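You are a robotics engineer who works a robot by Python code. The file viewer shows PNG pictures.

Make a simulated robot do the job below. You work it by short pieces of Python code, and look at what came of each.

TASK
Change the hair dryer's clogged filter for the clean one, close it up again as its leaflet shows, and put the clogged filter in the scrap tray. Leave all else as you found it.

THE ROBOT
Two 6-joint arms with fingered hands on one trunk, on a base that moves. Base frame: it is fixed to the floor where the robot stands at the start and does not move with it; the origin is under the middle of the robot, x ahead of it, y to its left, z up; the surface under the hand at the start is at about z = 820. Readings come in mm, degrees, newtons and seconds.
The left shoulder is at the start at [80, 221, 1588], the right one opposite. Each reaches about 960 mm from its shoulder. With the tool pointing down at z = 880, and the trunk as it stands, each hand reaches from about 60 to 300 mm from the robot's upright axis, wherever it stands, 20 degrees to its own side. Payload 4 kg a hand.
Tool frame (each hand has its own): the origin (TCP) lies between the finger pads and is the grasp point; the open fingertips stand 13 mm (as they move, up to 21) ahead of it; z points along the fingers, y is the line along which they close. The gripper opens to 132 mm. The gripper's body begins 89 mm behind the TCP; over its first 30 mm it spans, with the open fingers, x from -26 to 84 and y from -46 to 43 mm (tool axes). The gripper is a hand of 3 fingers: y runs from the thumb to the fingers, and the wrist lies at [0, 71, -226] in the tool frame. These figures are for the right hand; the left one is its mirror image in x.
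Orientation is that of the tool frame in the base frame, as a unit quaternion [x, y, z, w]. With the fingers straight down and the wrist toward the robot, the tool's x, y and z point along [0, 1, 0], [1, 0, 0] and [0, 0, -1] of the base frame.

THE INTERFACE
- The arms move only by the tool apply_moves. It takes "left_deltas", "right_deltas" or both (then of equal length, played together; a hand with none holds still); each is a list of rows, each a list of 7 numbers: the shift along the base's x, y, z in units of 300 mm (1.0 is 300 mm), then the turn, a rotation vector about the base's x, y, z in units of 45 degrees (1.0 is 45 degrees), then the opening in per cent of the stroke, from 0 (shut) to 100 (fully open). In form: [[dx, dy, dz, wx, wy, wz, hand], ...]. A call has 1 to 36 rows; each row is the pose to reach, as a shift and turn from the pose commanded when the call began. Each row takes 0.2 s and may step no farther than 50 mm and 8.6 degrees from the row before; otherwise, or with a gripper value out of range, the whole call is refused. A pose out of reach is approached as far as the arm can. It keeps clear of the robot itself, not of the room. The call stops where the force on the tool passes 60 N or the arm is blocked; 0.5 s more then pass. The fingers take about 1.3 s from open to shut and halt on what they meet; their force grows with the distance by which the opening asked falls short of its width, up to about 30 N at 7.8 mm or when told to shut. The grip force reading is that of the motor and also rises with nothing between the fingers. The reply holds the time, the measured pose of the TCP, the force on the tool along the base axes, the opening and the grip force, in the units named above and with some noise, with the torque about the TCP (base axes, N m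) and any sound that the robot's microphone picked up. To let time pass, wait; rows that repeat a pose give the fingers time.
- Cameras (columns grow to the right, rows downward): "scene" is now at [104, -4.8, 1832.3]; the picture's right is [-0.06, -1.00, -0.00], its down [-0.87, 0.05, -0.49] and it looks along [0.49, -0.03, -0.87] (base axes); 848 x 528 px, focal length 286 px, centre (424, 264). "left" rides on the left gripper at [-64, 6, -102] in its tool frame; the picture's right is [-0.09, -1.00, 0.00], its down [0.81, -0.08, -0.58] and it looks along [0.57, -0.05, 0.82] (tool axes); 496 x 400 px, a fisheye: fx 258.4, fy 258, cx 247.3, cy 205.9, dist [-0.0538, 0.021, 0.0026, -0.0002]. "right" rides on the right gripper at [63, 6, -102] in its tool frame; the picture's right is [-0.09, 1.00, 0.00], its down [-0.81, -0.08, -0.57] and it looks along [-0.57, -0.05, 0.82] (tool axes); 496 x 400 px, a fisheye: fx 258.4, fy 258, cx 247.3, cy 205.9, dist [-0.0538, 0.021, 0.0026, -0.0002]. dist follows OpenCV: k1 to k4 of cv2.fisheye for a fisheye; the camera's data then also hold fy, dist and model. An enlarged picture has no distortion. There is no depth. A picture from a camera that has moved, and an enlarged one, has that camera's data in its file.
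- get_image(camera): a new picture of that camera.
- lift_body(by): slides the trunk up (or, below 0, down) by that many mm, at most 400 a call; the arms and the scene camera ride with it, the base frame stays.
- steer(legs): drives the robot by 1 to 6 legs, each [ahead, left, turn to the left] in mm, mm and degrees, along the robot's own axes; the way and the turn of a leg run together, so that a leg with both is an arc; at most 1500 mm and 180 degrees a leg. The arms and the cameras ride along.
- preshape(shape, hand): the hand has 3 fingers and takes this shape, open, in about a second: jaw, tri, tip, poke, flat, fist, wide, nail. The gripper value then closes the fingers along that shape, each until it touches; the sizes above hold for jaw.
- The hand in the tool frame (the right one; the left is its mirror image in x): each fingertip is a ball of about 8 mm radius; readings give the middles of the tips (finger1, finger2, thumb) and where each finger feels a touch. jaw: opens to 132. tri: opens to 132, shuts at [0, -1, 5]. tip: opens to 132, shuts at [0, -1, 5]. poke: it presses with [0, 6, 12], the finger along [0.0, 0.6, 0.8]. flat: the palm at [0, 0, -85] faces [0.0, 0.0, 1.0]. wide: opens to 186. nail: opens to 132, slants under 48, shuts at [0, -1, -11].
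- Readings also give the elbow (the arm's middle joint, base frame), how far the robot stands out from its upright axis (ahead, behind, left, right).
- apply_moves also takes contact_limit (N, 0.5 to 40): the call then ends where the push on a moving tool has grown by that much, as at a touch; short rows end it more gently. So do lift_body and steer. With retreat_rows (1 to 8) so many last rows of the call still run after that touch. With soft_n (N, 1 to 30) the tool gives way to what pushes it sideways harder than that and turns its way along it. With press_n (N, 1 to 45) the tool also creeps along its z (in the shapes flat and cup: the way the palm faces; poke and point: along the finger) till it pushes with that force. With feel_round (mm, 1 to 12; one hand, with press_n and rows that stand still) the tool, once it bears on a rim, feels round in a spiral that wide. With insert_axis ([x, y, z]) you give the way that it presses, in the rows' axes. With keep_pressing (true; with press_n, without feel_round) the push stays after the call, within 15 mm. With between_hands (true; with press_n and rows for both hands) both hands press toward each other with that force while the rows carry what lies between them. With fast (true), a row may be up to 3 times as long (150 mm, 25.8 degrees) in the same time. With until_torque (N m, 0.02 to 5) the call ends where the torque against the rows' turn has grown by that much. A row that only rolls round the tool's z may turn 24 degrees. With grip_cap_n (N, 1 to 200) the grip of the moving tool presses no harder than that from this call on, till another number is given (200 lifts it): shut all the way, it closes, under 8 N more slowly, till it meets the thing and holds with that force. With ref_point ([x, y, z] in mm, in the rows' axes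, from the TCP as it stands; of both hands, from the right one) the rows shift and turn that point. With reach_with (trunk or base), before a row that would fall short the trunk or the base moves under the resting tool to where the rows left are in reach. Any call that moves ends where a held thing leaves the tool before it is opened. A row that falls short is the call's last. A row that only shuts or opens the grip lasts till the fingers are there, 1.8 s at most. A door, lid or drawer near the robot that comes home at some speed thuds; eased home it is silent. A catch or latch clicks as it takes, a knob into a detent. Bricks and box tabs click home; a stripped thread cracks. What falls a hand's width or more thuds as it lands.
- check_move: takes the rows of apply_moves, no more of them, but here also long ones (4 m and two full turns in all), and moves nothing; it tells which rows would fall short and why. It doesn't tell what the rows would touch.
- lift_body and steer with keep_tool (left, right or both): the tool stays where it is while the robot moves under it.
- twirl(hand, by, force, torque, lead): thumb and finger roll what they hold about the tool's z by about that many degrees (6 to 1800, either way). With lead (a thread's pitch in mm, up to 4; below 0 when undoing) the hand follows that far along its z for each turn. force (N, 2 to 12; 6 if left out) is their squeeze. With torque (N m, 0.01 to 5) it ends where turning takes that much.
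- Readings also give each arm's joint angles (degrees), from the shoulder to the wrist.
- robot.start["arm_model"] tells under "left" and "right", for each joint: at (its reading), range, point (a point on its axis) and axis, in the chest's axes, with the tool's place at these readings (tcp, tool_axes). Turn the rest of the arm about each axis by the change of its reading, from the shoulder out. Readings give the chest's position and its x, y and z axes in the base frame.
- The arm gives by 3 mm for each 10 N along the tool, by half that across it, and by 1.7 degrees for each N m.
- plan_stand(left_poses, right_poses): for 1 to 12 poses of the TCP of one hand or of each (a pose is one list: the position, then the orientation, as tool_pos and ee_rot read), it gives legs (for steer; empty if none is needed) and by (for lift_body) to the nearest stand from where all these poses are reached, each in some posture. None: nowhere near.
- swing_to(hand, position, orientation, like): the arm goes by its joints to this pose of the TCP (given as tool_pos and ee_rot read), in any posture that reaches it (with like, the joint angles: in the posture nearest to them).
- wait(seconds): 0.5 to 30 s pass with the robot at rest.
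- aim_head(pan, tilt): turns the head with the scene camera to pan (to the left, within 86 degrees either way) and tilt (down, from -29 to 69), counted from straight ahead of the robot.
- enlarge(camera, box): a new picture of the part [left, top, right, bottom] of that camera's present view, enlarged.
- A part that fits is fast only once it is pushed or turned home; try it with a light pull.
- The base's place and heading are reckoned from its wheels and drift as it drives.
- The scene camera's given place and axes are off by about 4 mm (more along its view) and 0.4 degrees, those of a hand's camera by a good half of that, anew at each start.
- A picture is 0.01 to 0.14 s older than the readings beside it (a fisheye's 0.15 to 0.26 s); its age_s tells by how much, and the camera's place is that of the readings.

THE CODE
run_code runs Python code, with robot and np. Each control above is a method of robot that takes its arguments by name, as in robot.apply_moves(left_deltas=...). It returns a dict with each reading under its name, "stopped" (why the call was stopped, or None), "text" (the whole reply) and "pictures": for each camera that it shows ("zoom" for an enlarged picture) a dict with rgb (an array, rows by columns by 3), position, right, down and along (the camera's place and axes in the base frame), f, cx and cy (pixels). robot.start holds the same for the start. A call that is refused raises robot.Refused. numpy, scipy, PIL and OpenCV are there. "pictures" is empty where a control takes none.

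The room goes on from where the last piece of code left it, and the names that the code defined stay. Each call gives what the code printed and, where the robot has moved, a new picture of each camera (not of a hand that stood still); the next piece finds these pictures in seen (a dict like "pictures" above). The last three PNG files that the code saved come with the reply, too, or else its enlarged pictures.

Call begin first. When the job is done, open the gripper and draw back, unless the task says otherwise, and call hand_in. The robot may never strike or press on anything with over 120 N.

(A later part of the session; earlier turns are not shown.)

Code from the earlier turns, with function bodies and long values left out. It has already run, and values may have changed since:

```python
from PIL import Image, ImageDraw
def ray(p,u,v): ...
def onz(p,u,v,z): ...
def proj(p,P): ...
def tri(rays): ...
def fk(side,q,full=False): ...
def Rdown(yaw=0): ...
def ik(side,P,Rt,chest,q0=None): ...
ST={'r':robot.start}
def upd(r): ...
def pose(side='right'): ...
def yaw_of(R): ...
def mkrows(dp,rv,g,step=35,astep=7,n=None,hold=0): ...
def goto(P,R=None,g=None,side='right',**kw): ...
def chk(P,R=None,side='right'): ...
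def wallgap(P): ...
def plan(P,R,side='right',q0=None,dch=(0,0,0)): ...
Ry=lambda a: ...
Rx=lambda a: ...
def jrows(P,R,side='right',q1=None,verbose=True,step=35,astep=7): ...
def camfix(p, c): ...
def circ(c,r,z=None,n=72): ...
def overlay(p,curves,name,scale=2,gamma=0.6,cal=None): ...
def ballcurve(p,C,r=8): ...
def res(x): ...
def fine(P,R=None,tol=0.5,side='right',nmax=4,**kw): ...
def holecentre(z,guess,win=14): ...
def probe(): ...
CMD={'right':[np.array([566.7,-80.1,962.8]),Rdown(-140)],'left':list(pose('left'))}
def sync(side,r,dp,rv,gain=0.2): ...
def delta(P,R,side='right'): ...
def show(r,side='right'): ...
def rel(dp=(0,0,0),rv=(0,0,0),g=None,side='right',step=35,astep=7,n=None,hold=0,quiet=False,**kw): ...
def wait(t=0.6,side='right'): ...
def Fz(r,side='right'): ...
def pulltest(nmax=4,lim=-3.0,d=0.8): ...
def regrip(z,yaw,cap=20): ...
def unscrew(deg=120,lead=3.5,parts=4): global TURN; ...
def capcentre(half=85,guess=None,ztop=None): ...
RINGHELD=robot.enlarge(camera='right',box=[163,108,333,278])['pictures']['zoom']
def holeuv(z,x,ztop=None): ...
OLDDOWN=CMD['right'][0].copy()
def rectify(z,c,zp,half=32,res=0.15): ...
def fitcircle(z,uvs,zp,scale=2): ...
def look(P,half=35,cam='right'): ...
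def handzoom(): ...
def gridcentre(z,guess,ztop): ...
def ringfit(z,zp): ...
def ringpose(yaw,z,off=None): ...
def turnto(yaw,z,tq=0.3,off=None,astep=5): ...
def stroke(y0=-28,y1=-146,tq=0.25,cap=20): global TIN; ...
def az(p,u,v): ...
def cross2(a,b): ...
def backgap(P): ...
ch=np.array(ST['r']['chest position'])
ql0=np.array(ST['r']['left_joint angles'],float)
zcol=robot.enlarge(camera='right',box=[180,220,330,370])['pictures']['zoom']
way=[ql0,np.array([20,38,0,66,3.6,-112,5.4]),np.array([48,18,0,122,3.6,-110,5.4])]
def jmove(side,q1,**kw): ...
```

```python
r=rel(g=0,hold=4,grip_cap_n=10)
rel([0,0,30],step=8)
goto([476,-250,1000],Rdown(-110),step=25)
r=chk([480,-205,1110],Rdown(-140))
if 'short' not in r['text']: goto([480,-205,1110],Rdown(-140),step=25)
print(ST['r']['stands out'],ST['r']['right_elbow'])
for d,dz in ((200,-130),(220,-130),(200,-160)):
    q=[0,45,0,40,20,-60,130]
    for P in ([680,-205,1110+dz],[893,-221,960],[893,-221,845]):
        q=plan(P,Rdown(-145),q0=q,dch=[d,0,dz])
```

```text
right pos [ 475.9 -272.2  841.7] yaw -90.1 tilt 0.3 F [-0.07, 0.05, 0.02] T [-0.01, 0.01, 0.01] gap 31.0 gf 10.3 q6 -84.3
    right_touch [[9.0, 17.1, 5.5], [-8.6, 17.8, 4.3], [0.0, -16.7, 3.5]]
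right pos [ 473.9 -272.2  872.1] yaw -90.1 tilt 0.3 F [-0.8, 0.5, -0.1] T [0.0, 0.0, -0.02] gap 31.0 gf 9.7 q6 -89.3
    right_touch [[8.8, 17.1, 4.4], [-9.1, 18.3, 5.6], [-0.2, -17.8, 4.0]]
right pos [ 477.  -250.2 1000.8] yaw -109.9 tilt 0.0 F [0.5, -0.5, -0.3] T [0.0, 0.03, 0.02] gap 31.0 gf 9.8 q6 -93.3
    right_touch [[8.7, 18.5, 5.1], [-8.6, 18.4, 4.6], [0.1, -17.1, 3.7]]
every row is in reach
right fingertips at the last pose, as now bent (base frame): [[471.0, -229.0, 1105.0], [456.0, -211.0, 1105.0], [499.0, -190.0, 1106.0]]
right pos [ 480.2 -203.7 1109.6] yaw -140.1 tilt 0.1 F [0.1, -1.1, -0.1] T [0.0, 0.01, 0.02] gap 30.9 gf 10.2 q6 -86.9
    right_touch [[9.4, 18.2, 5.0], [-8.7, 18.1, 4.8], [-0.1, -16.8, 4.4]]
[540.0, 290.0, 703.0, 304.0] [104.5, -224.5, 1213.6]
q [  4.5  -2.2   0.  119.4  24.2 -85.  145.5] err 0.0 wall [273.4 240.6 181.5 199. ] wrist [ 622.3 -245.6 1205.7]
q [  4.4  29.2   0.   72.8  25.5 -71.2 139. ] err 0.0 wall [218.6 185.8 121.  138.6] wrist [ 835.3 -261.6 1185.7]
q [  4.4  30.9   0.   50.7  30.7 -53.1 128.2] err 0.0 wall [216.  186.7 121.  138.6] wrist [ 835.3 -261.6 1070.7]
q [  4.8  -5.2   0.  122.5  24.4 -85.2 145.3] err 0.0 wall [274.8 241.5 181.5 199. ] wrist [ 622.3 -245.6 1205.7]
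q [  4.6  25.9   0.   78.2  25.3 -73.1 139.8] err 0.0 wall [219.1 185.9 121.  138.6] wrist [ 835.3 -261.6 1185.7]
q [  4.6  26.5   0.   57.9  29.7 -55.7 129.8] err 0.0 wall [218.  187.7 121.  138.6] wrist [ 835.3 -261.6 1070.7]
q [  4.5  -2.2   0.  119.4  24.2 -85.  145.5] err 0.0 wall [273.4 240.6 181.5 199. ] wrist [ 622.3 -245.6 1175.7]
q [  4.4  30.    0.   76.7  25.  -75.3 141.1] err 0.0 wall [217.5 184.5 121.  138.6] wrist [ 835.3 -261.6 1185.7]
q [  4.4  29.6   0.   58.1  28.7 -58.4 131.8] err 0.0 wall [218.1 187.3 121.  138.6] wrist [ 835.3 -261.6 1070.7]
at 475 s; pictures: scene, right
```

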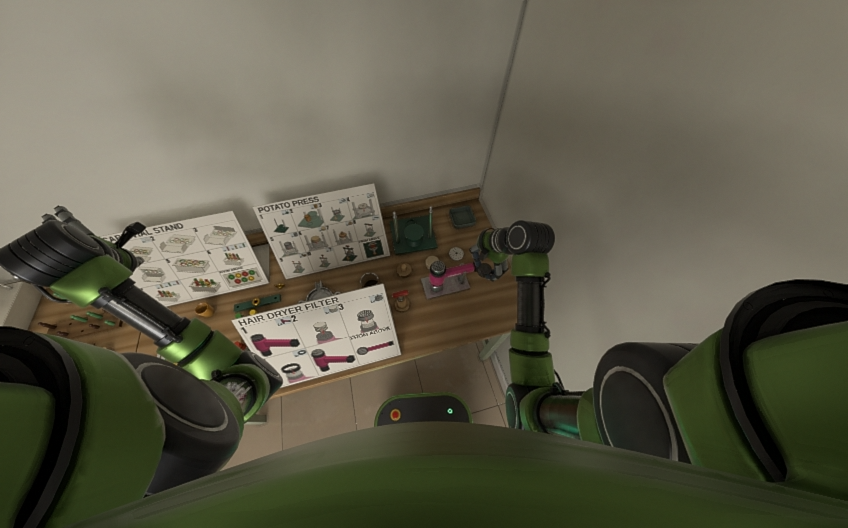

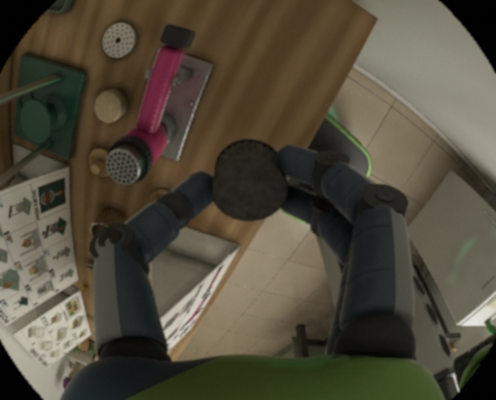

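```python
for d,dz in ((200,0),(200,-40),(200,-70),(230,0),(230,-30)):
    print(d,dz); q=plan([893,-221,842],Rdown(-145),q0=[4,35,0,40,30,-50,128],dch=[d,0,dz])
r=jmove('left',np.array([48,34,0,115,3.6,-110,5.4])); print(ST['r']['left_elbow'])
r=upd(robot.steer(legs=[[200,0,0]])); show(r); print(r['robot x, y, heading'],r['chest position'],r['left_tool_pos'],r['left_elbow'])
CMD['right']=list(pose()); CMD['left']=list(pose('left'))
```

```text
200 0
q [  4.1  40.4   0.   12.1  55.6 -28.2  96.1] err 39.6 wall [204.4 186.5 134.7 150.5] wrist [ 797.9 -255.6 1090.5]
200 -40
q [  4.3  43.1   0.   12.1  50.4 -31.4 102.1] err 14.9 wall [200.  180.6 126.4 143.3] wrist [ 820.5 -259.3 1075.6]
200 -70
q [  4.4  40.4   0.   22.1  42.  -37.6 112.3] err 0.0 wall [202.8 180.  121.  138.6] wrist [ 835.2 -261.6 1067.7]
230 0
q [  4.5  39.2   0.   12.1  56.  -28.9  95.4] err 19.8 wall [197.8 180.1 128.  144.6] wrist [ 816.9 -258.5 1079.4]
230 -30
q [  4.7  41.2   0.   12.1  51.9 -31.4 100.1] err 0.7 wall [194.3 175.4 121.3 138.8] wrist [ 834.5 -261.5 1068. ]
left pos [ 520.4  708.2 1460.3] yaw 53.9 tilt 78.9 F [-0.4, 0.4, 0.6] T [0.01, 0.02, 0.03] gap 132.1 gf 0.0 q6 -110.7
[48.9, 34.1, 0.0, 115.8, 4.6, -110.7, 5.7]
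[238.1, 400.0, 1295.8]
right pos [ 686.1 -201.6 1107.5] yaw -140.1 tilt 0.1 F [0.3, 0.3, 0.8] T [-0.02, 0.01, 0.0] gap 29.8 gf 9.9 q6 -86.9
    right_touch [[9.9, 16.9, 4.9], [-8.9, 18.0, 4.6], [-0.1, -17.9, 3.8]]
[204.5, -0.7, 0.1] [208.9, 1.7, 1587.9] [726.8, 707.9, 1459.9] [440.6, 401.7, 1296.6]
at 479 s; pictures: scene, right, left
```

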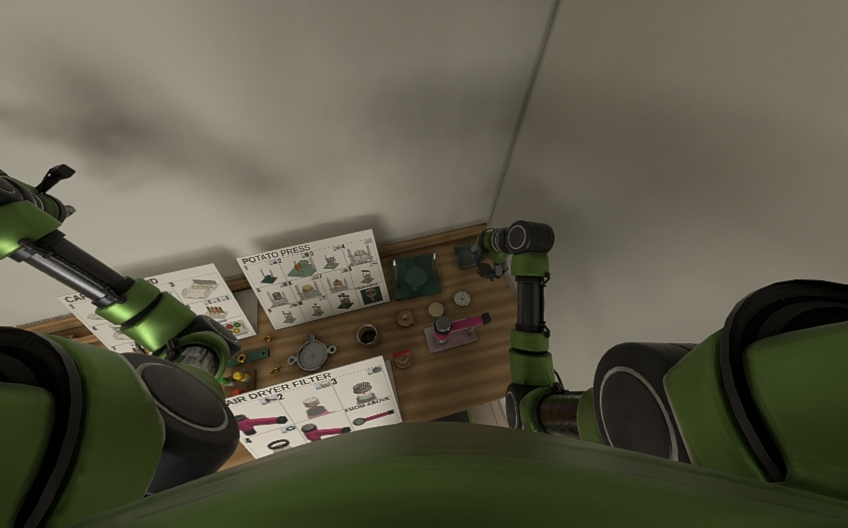

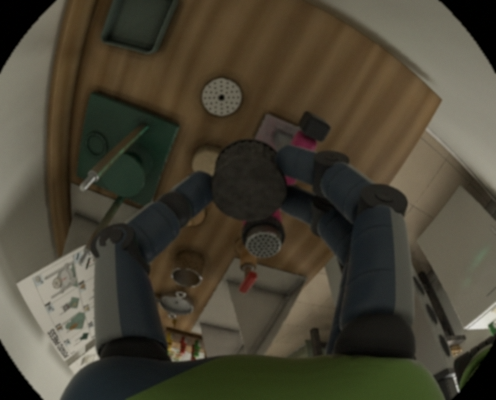

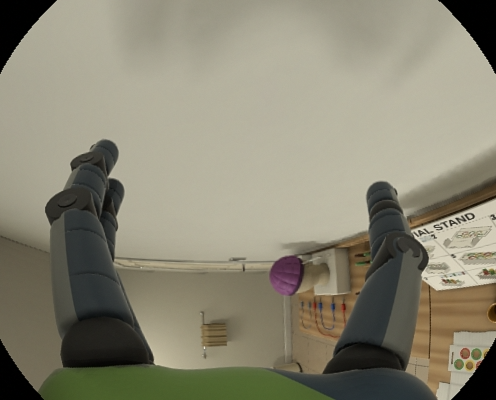

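```python
r=upd(robot.lift_body(by=-90)); show(r); print(r['chest position'],r['left_elbow'])
CMD['right']=list(pose()); CMD['left']=list(pose('left'))
r=chk([880,-220,990],Rdown(-145))
if 'short' not in r['text']:
    goto([880,-220,990],Rdown(-145),step=25)
    goto([885,-220,925],Rdown(-145),step=20,hold=1)
upd(robot.wait(seconds=0.5))
zt=robot.enlarge(camera='right',box=[140,40,360,260])['pictures']['zoom']
rim=np.array([[935.8,-166.4,843],[952.2,-262,843],[859.6,-275.6,843],[840.6,-179.5,843]])-[4,0,0]
edge=np.vstack([np.linspace(rim[i],rim[(i+1)%4],20) for i in range(4)])
overlay(zt,[edge,circ([*pose()[0][:2],823],19)],'o1.png',gamma=.5)
```

```text
right pos [ 683.4 -202.7 1020.2] yaw -140.1 tilt 0.1 F [-0.4, 0.5, -1.0] T [0.0, -0.02, 0.0] gap 29.8 gf 9.6 q6 -86.9
    right_touch [[8.2, 17.3, 5.4], [-8.6, 18.1, 5.4], [-0.3, -17.9, 3.7]]
[206.3, 1.7, 1497.4] [442.4, 401.0, 1209.2]
every row is in reach
right fingertips at the last pose, as now bent (base frame): [[869.0, -243.0, 984.0], [855.0, -223.0, 984.0], [901.0, -206.0, 985.0]]
right pos [ 880.3 -220.3  987.8] yaw -144.9 tilt 0.3 F [0.4, 0.2, -0.3] T [0.01, 0.0, 0.0] gap 30.5 gf 9.9 q6 -71.9
    right_touch [[8.5, 17.0, 5.5], [-9.0, 18.1, 5.3], [-0.3, -16.7, 4.9]]
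right pos [ 884.7 -219.3  924.7] yaw -144.9 tilt 0.2 F [0.0, 0.5, 0.1] T [0.03, 0.01, 0.01] gap 30.5 gf 10.2 q6 -61.9
    right_touch [[8.4, 17.6, 5.1], [-9.1, 17.9, 4.8], [-0.5, -17.5, 4.2]]
at 485 s; pictures: scene, right, left, o1.png
```

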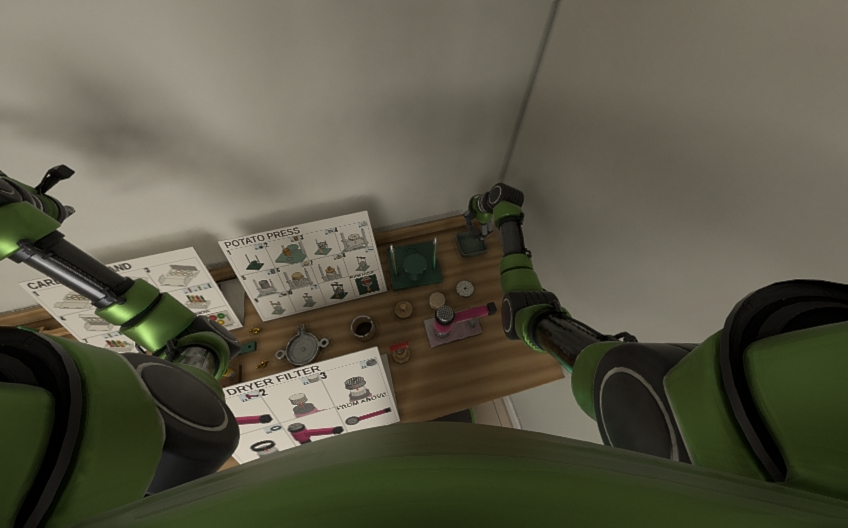

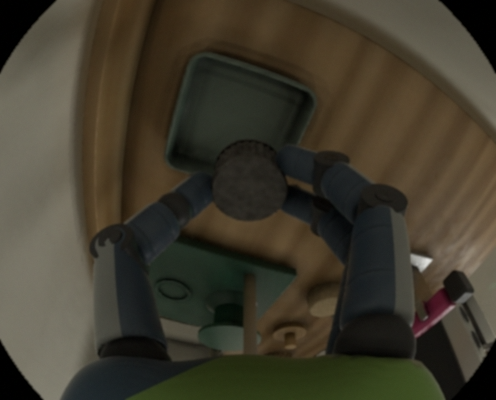

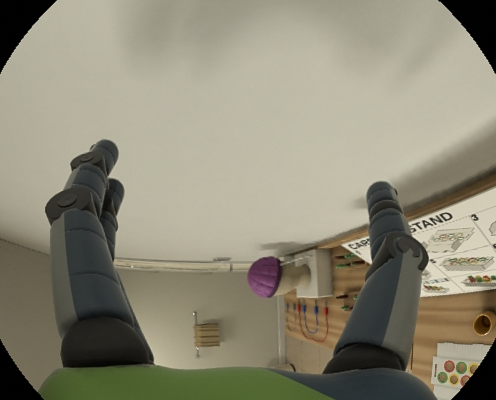

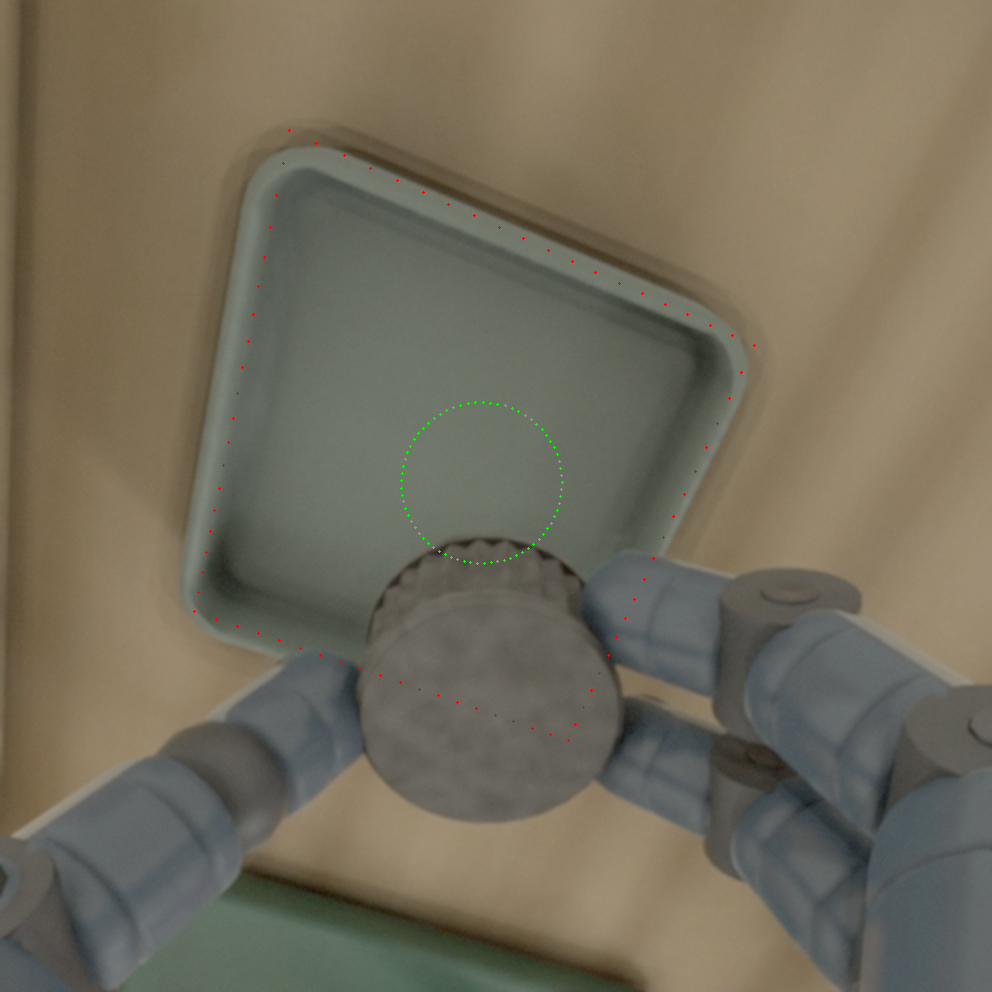

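```python
r=chk([894,-220,842],Rdown(-130))
if 'short' not in r['text']:
    goto([894,-220,890],Rdown(-130),step=15,hold=1)
    goto([894,-220,862],Rdown(-130),step=8,hold=1)
    r=rel([0,0,-22],n=18,contact_limit=3)
    wait(0.5)
    zq=robot.enlarge(camera='right',box=[118,70,378,330])
    zs=robot.enlarge(camera='scene', box=[440,215,510,275])
```

```text
every row is in reach
right fingertips at the last pose, as now bent (base frame): [[889.0, -245.0, 836.0], [871.0, -230.0, 836.0], [911.0, -202.0, 837.0]]
right pos [ 894.6 -220.5  890. ] yaw -129.9 tilt 0.2 F [0.0, -0.6, -0.4] T [0.01, 0.01, -0.01] gap 30.5 gf 10.1 q6 -62.5
    right_touch [[8.4, 16.9, 6.0], [-8.8, 18.2, 4.7], [0.0, -16.8, 4.3]]
right pos [ 894.9 -219.7  860.2] yaw -129.9 tilt 0.2 F [0.4, 0.6, -0.2] T [0.01, 0.01, 0.04] gap 30.5 gf 9.9 q6 -57.1
    right_touch [[8.0, 17.4, 6.4], [-8.8, 17.7, 4.7], [0.3, -16.8, 4.1]]
right pos [ 894.2 -220.7  844.3] yaw -129.9 tilt 0.1 F [0.0, -0.9, 1.2] T [-0.05, 0.01, -0.02] gap 31.6 gf 10.5 q6 -53.3
    ["stopped in row 16 (right hand): the force on the tool changed by as much as was asked; the commanded pose now lies on the row's line, as far along as the tool got"]
    right_touch [[9.2, 16.8, 4.6], [-8.8, 16.9, 3.8], [0.2, -17.6, 4.4]]
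right pos [ 893.9 -220.7  844.3] yaw -129.9 tilt 0.1 F [0.71, -0.15, 1.3] T [-0.01, 0.01, 0.0] gap 31.6 gf 10.1 q6 -53.4
    right_touch [[9.3, 17.5, 4.9], [-8.9, 17.1, 3.8], [0.2, -18.5, 3.7]]
at 492 s; pictures: scene, right, 549_zoom.png, 550_zoom.png
```

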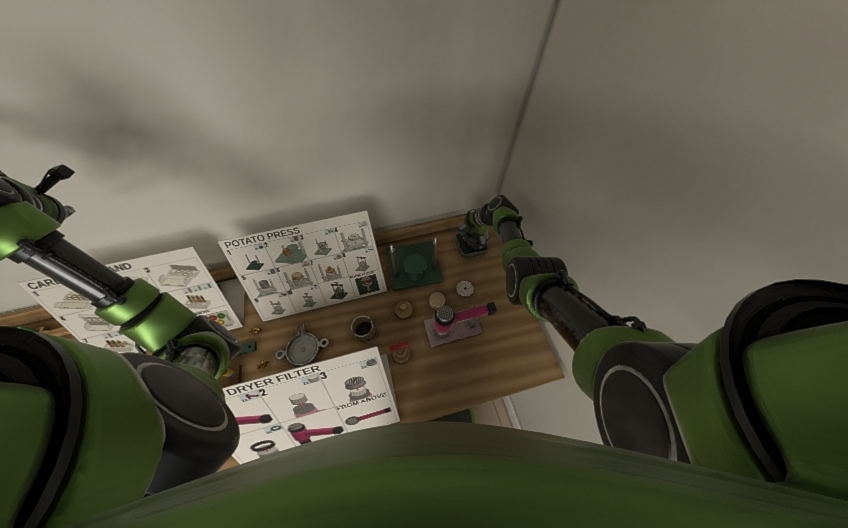

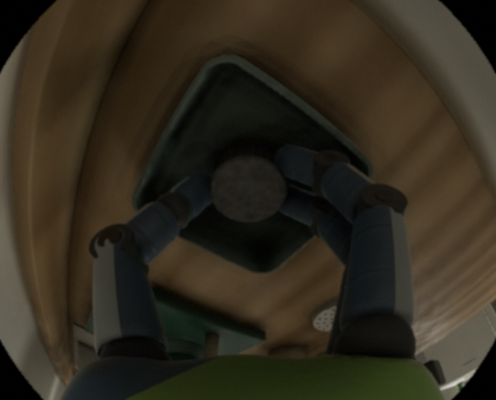

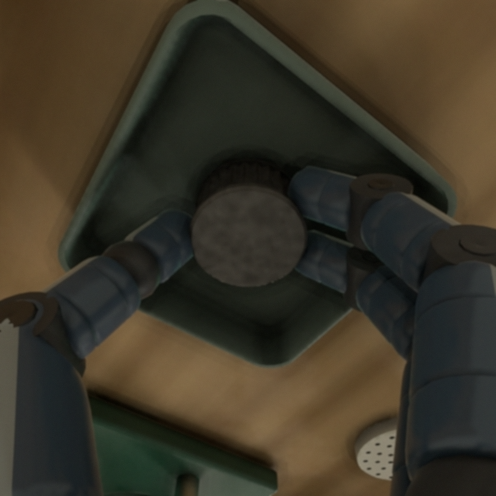

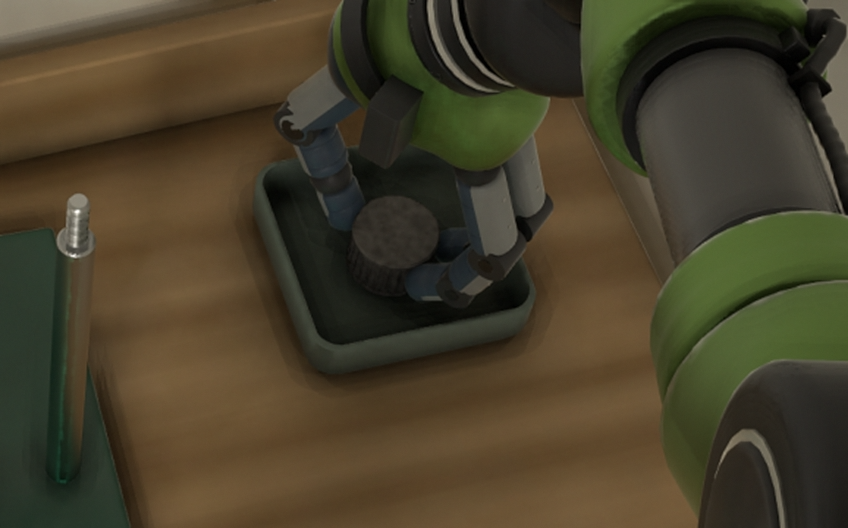

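```python
rel(g=35,hold=2)
rel([0,0,40],step=8)
goto([880,-220,1000],Rdown(-140),step=25)
ztr=look([894,-220,835],70)
r=chk([690,-205,1020],Rdown(-140))
if 'short' not in r['text']:
    goto([690,-205,1020],Rdown(-140),g=60,step=25)
    r=upd(robot.lift_body(by=90)); show(r)
    r=upd(robot.steer(legs=[[-204,0,0]])); show(r); print(r['robot x, y, heading'])
    CMD['right']=list(pose()); CMD['left']=list(pose('left'))
    rel(g=100,hold=1)
```

```text
right pos [ 893.8 -220.7  843.9] yaw -129.9 tilt 0.2 F [0.26, -0.02, 0.42] T [0.02, 0.0, -0.02] gap 45.9 gf 0.1 q6 -53.3
right pos [ 894.9 -220.7  884.5] yaw -129.9 tilt 0.2 F [-0.4, 0.1, -0.1] T [-0.01, -0.03, 0.0] gap 46.2 gf 0.1 q6 -61.5
right pos [ 880.2 -219.8 1000.7] yaw -140.2 tilt 0.2 F [1.0, 0.4, -0.9] T [-0.01, 0.03, 0.01] gap 46.2 gf 0.0 q6 -75.5
every row is in reach
right fingertips at the last pose, as now bent (base frame): [[675.0, -233.0, 1016.0], [659.0, -215.0, 1016.0], [715.0, -184.0, 1017.0]]
right pos [ 691.4 -204.3 1019.7] yaw -140.2 tilt 0.2 F [0.2, -0.4, -0.3] T [0.02, -0.01, 0.04] gap 78.3 gf 0.1 q6 -87.0
right pos [ 691.3 -206.2 1110.2] yaw -140.2 tilt 0.2 F [-0.2, 0.3, 0.0] T [-0.03, 0.01, 0.01] gap 78.3 gf 0.0 q6 -87.1
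right pos [ 487.9 -204.1 1110. ] yaw -139.8 tilt 0.2 F [0.7, -0.4, -0.1] T [-0.02, 0.01, 0.0] gap 78.3 gf 0.1 q6 -87.2
[-3.4, 0.3, 0.1]
right pos [ 486.  -204.4 1109.7] yaw -139.8 tilt 0.2 F [0.08, -0.18, -0.29] T [0.01, -0.04, 0.03] gap 132.1 gf 0.1 q6 -87.2
at 504 s; pictures: scene, right, left, 557_zoom.png
```

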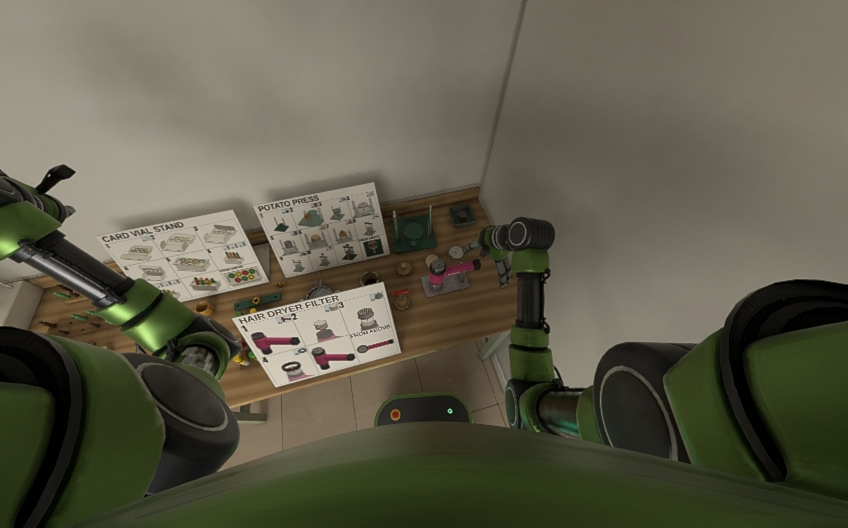

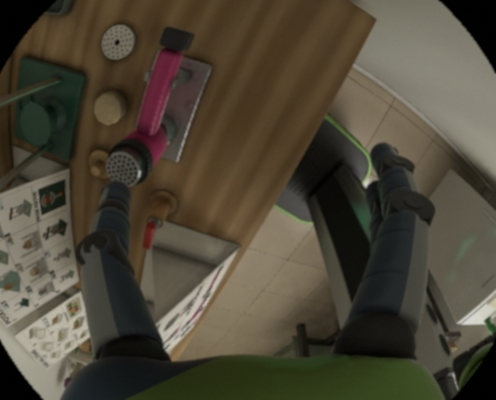

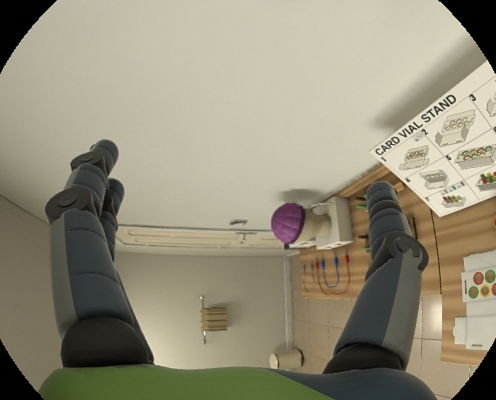

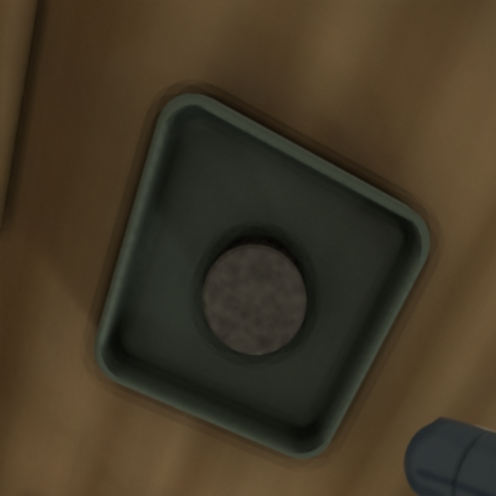

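```python
upd(robot.wait(seconds=1))
z=robot.enlarge(camera='scene', box=[380,195,520,345])
z=robot.enlarge(camera='scene', box=[418,253,486,300])
```

```text
at 505 s; pictures: scene, 565_zoom.png, 566_zoom.png
```

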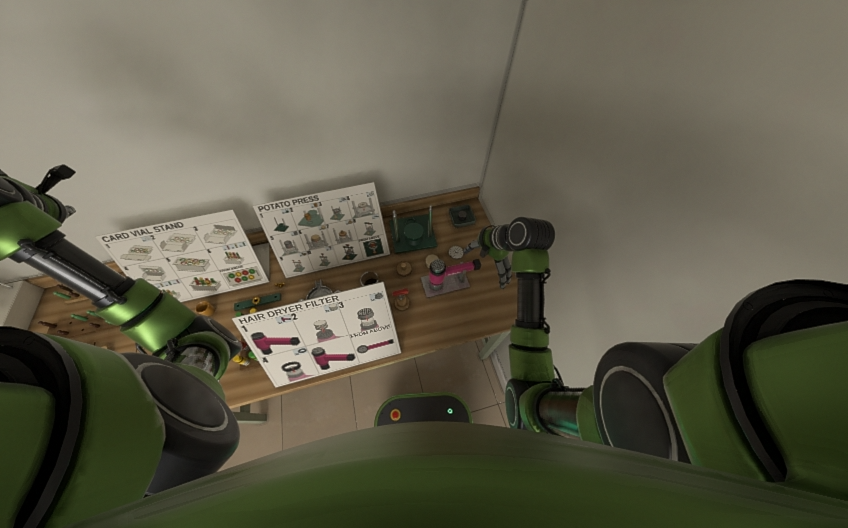

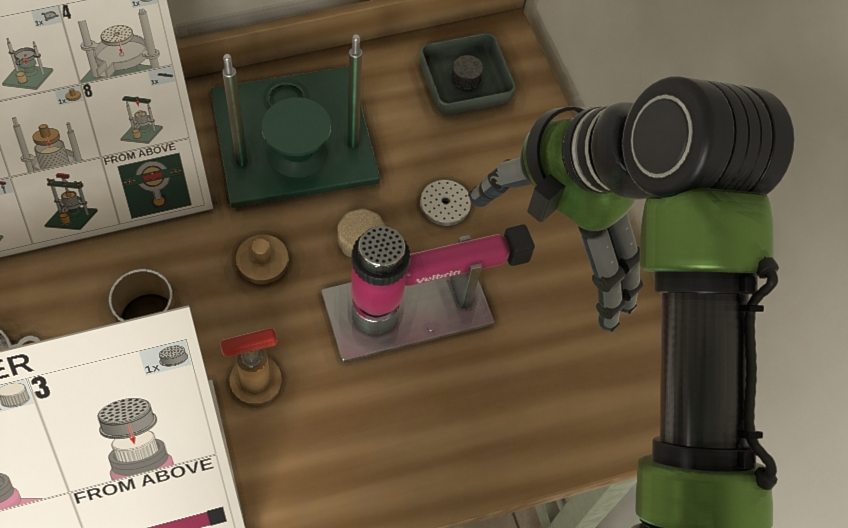

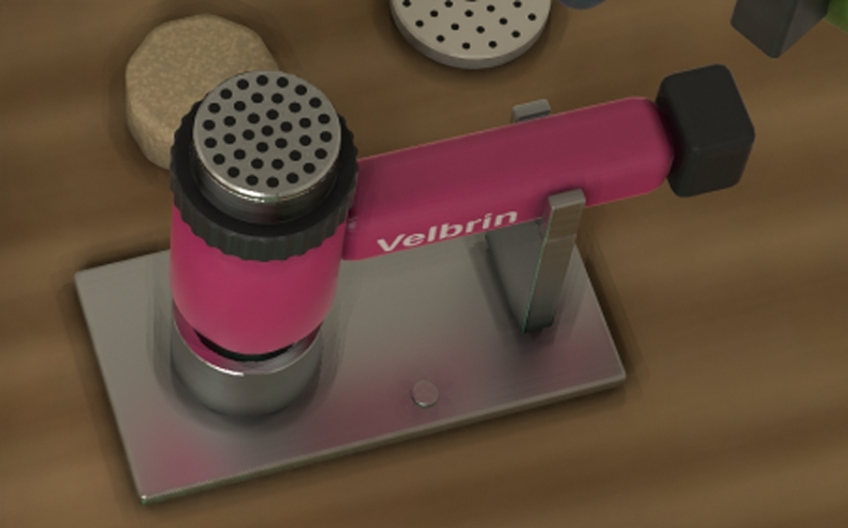

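Request:
hand_in()

```text
Handed in.
```

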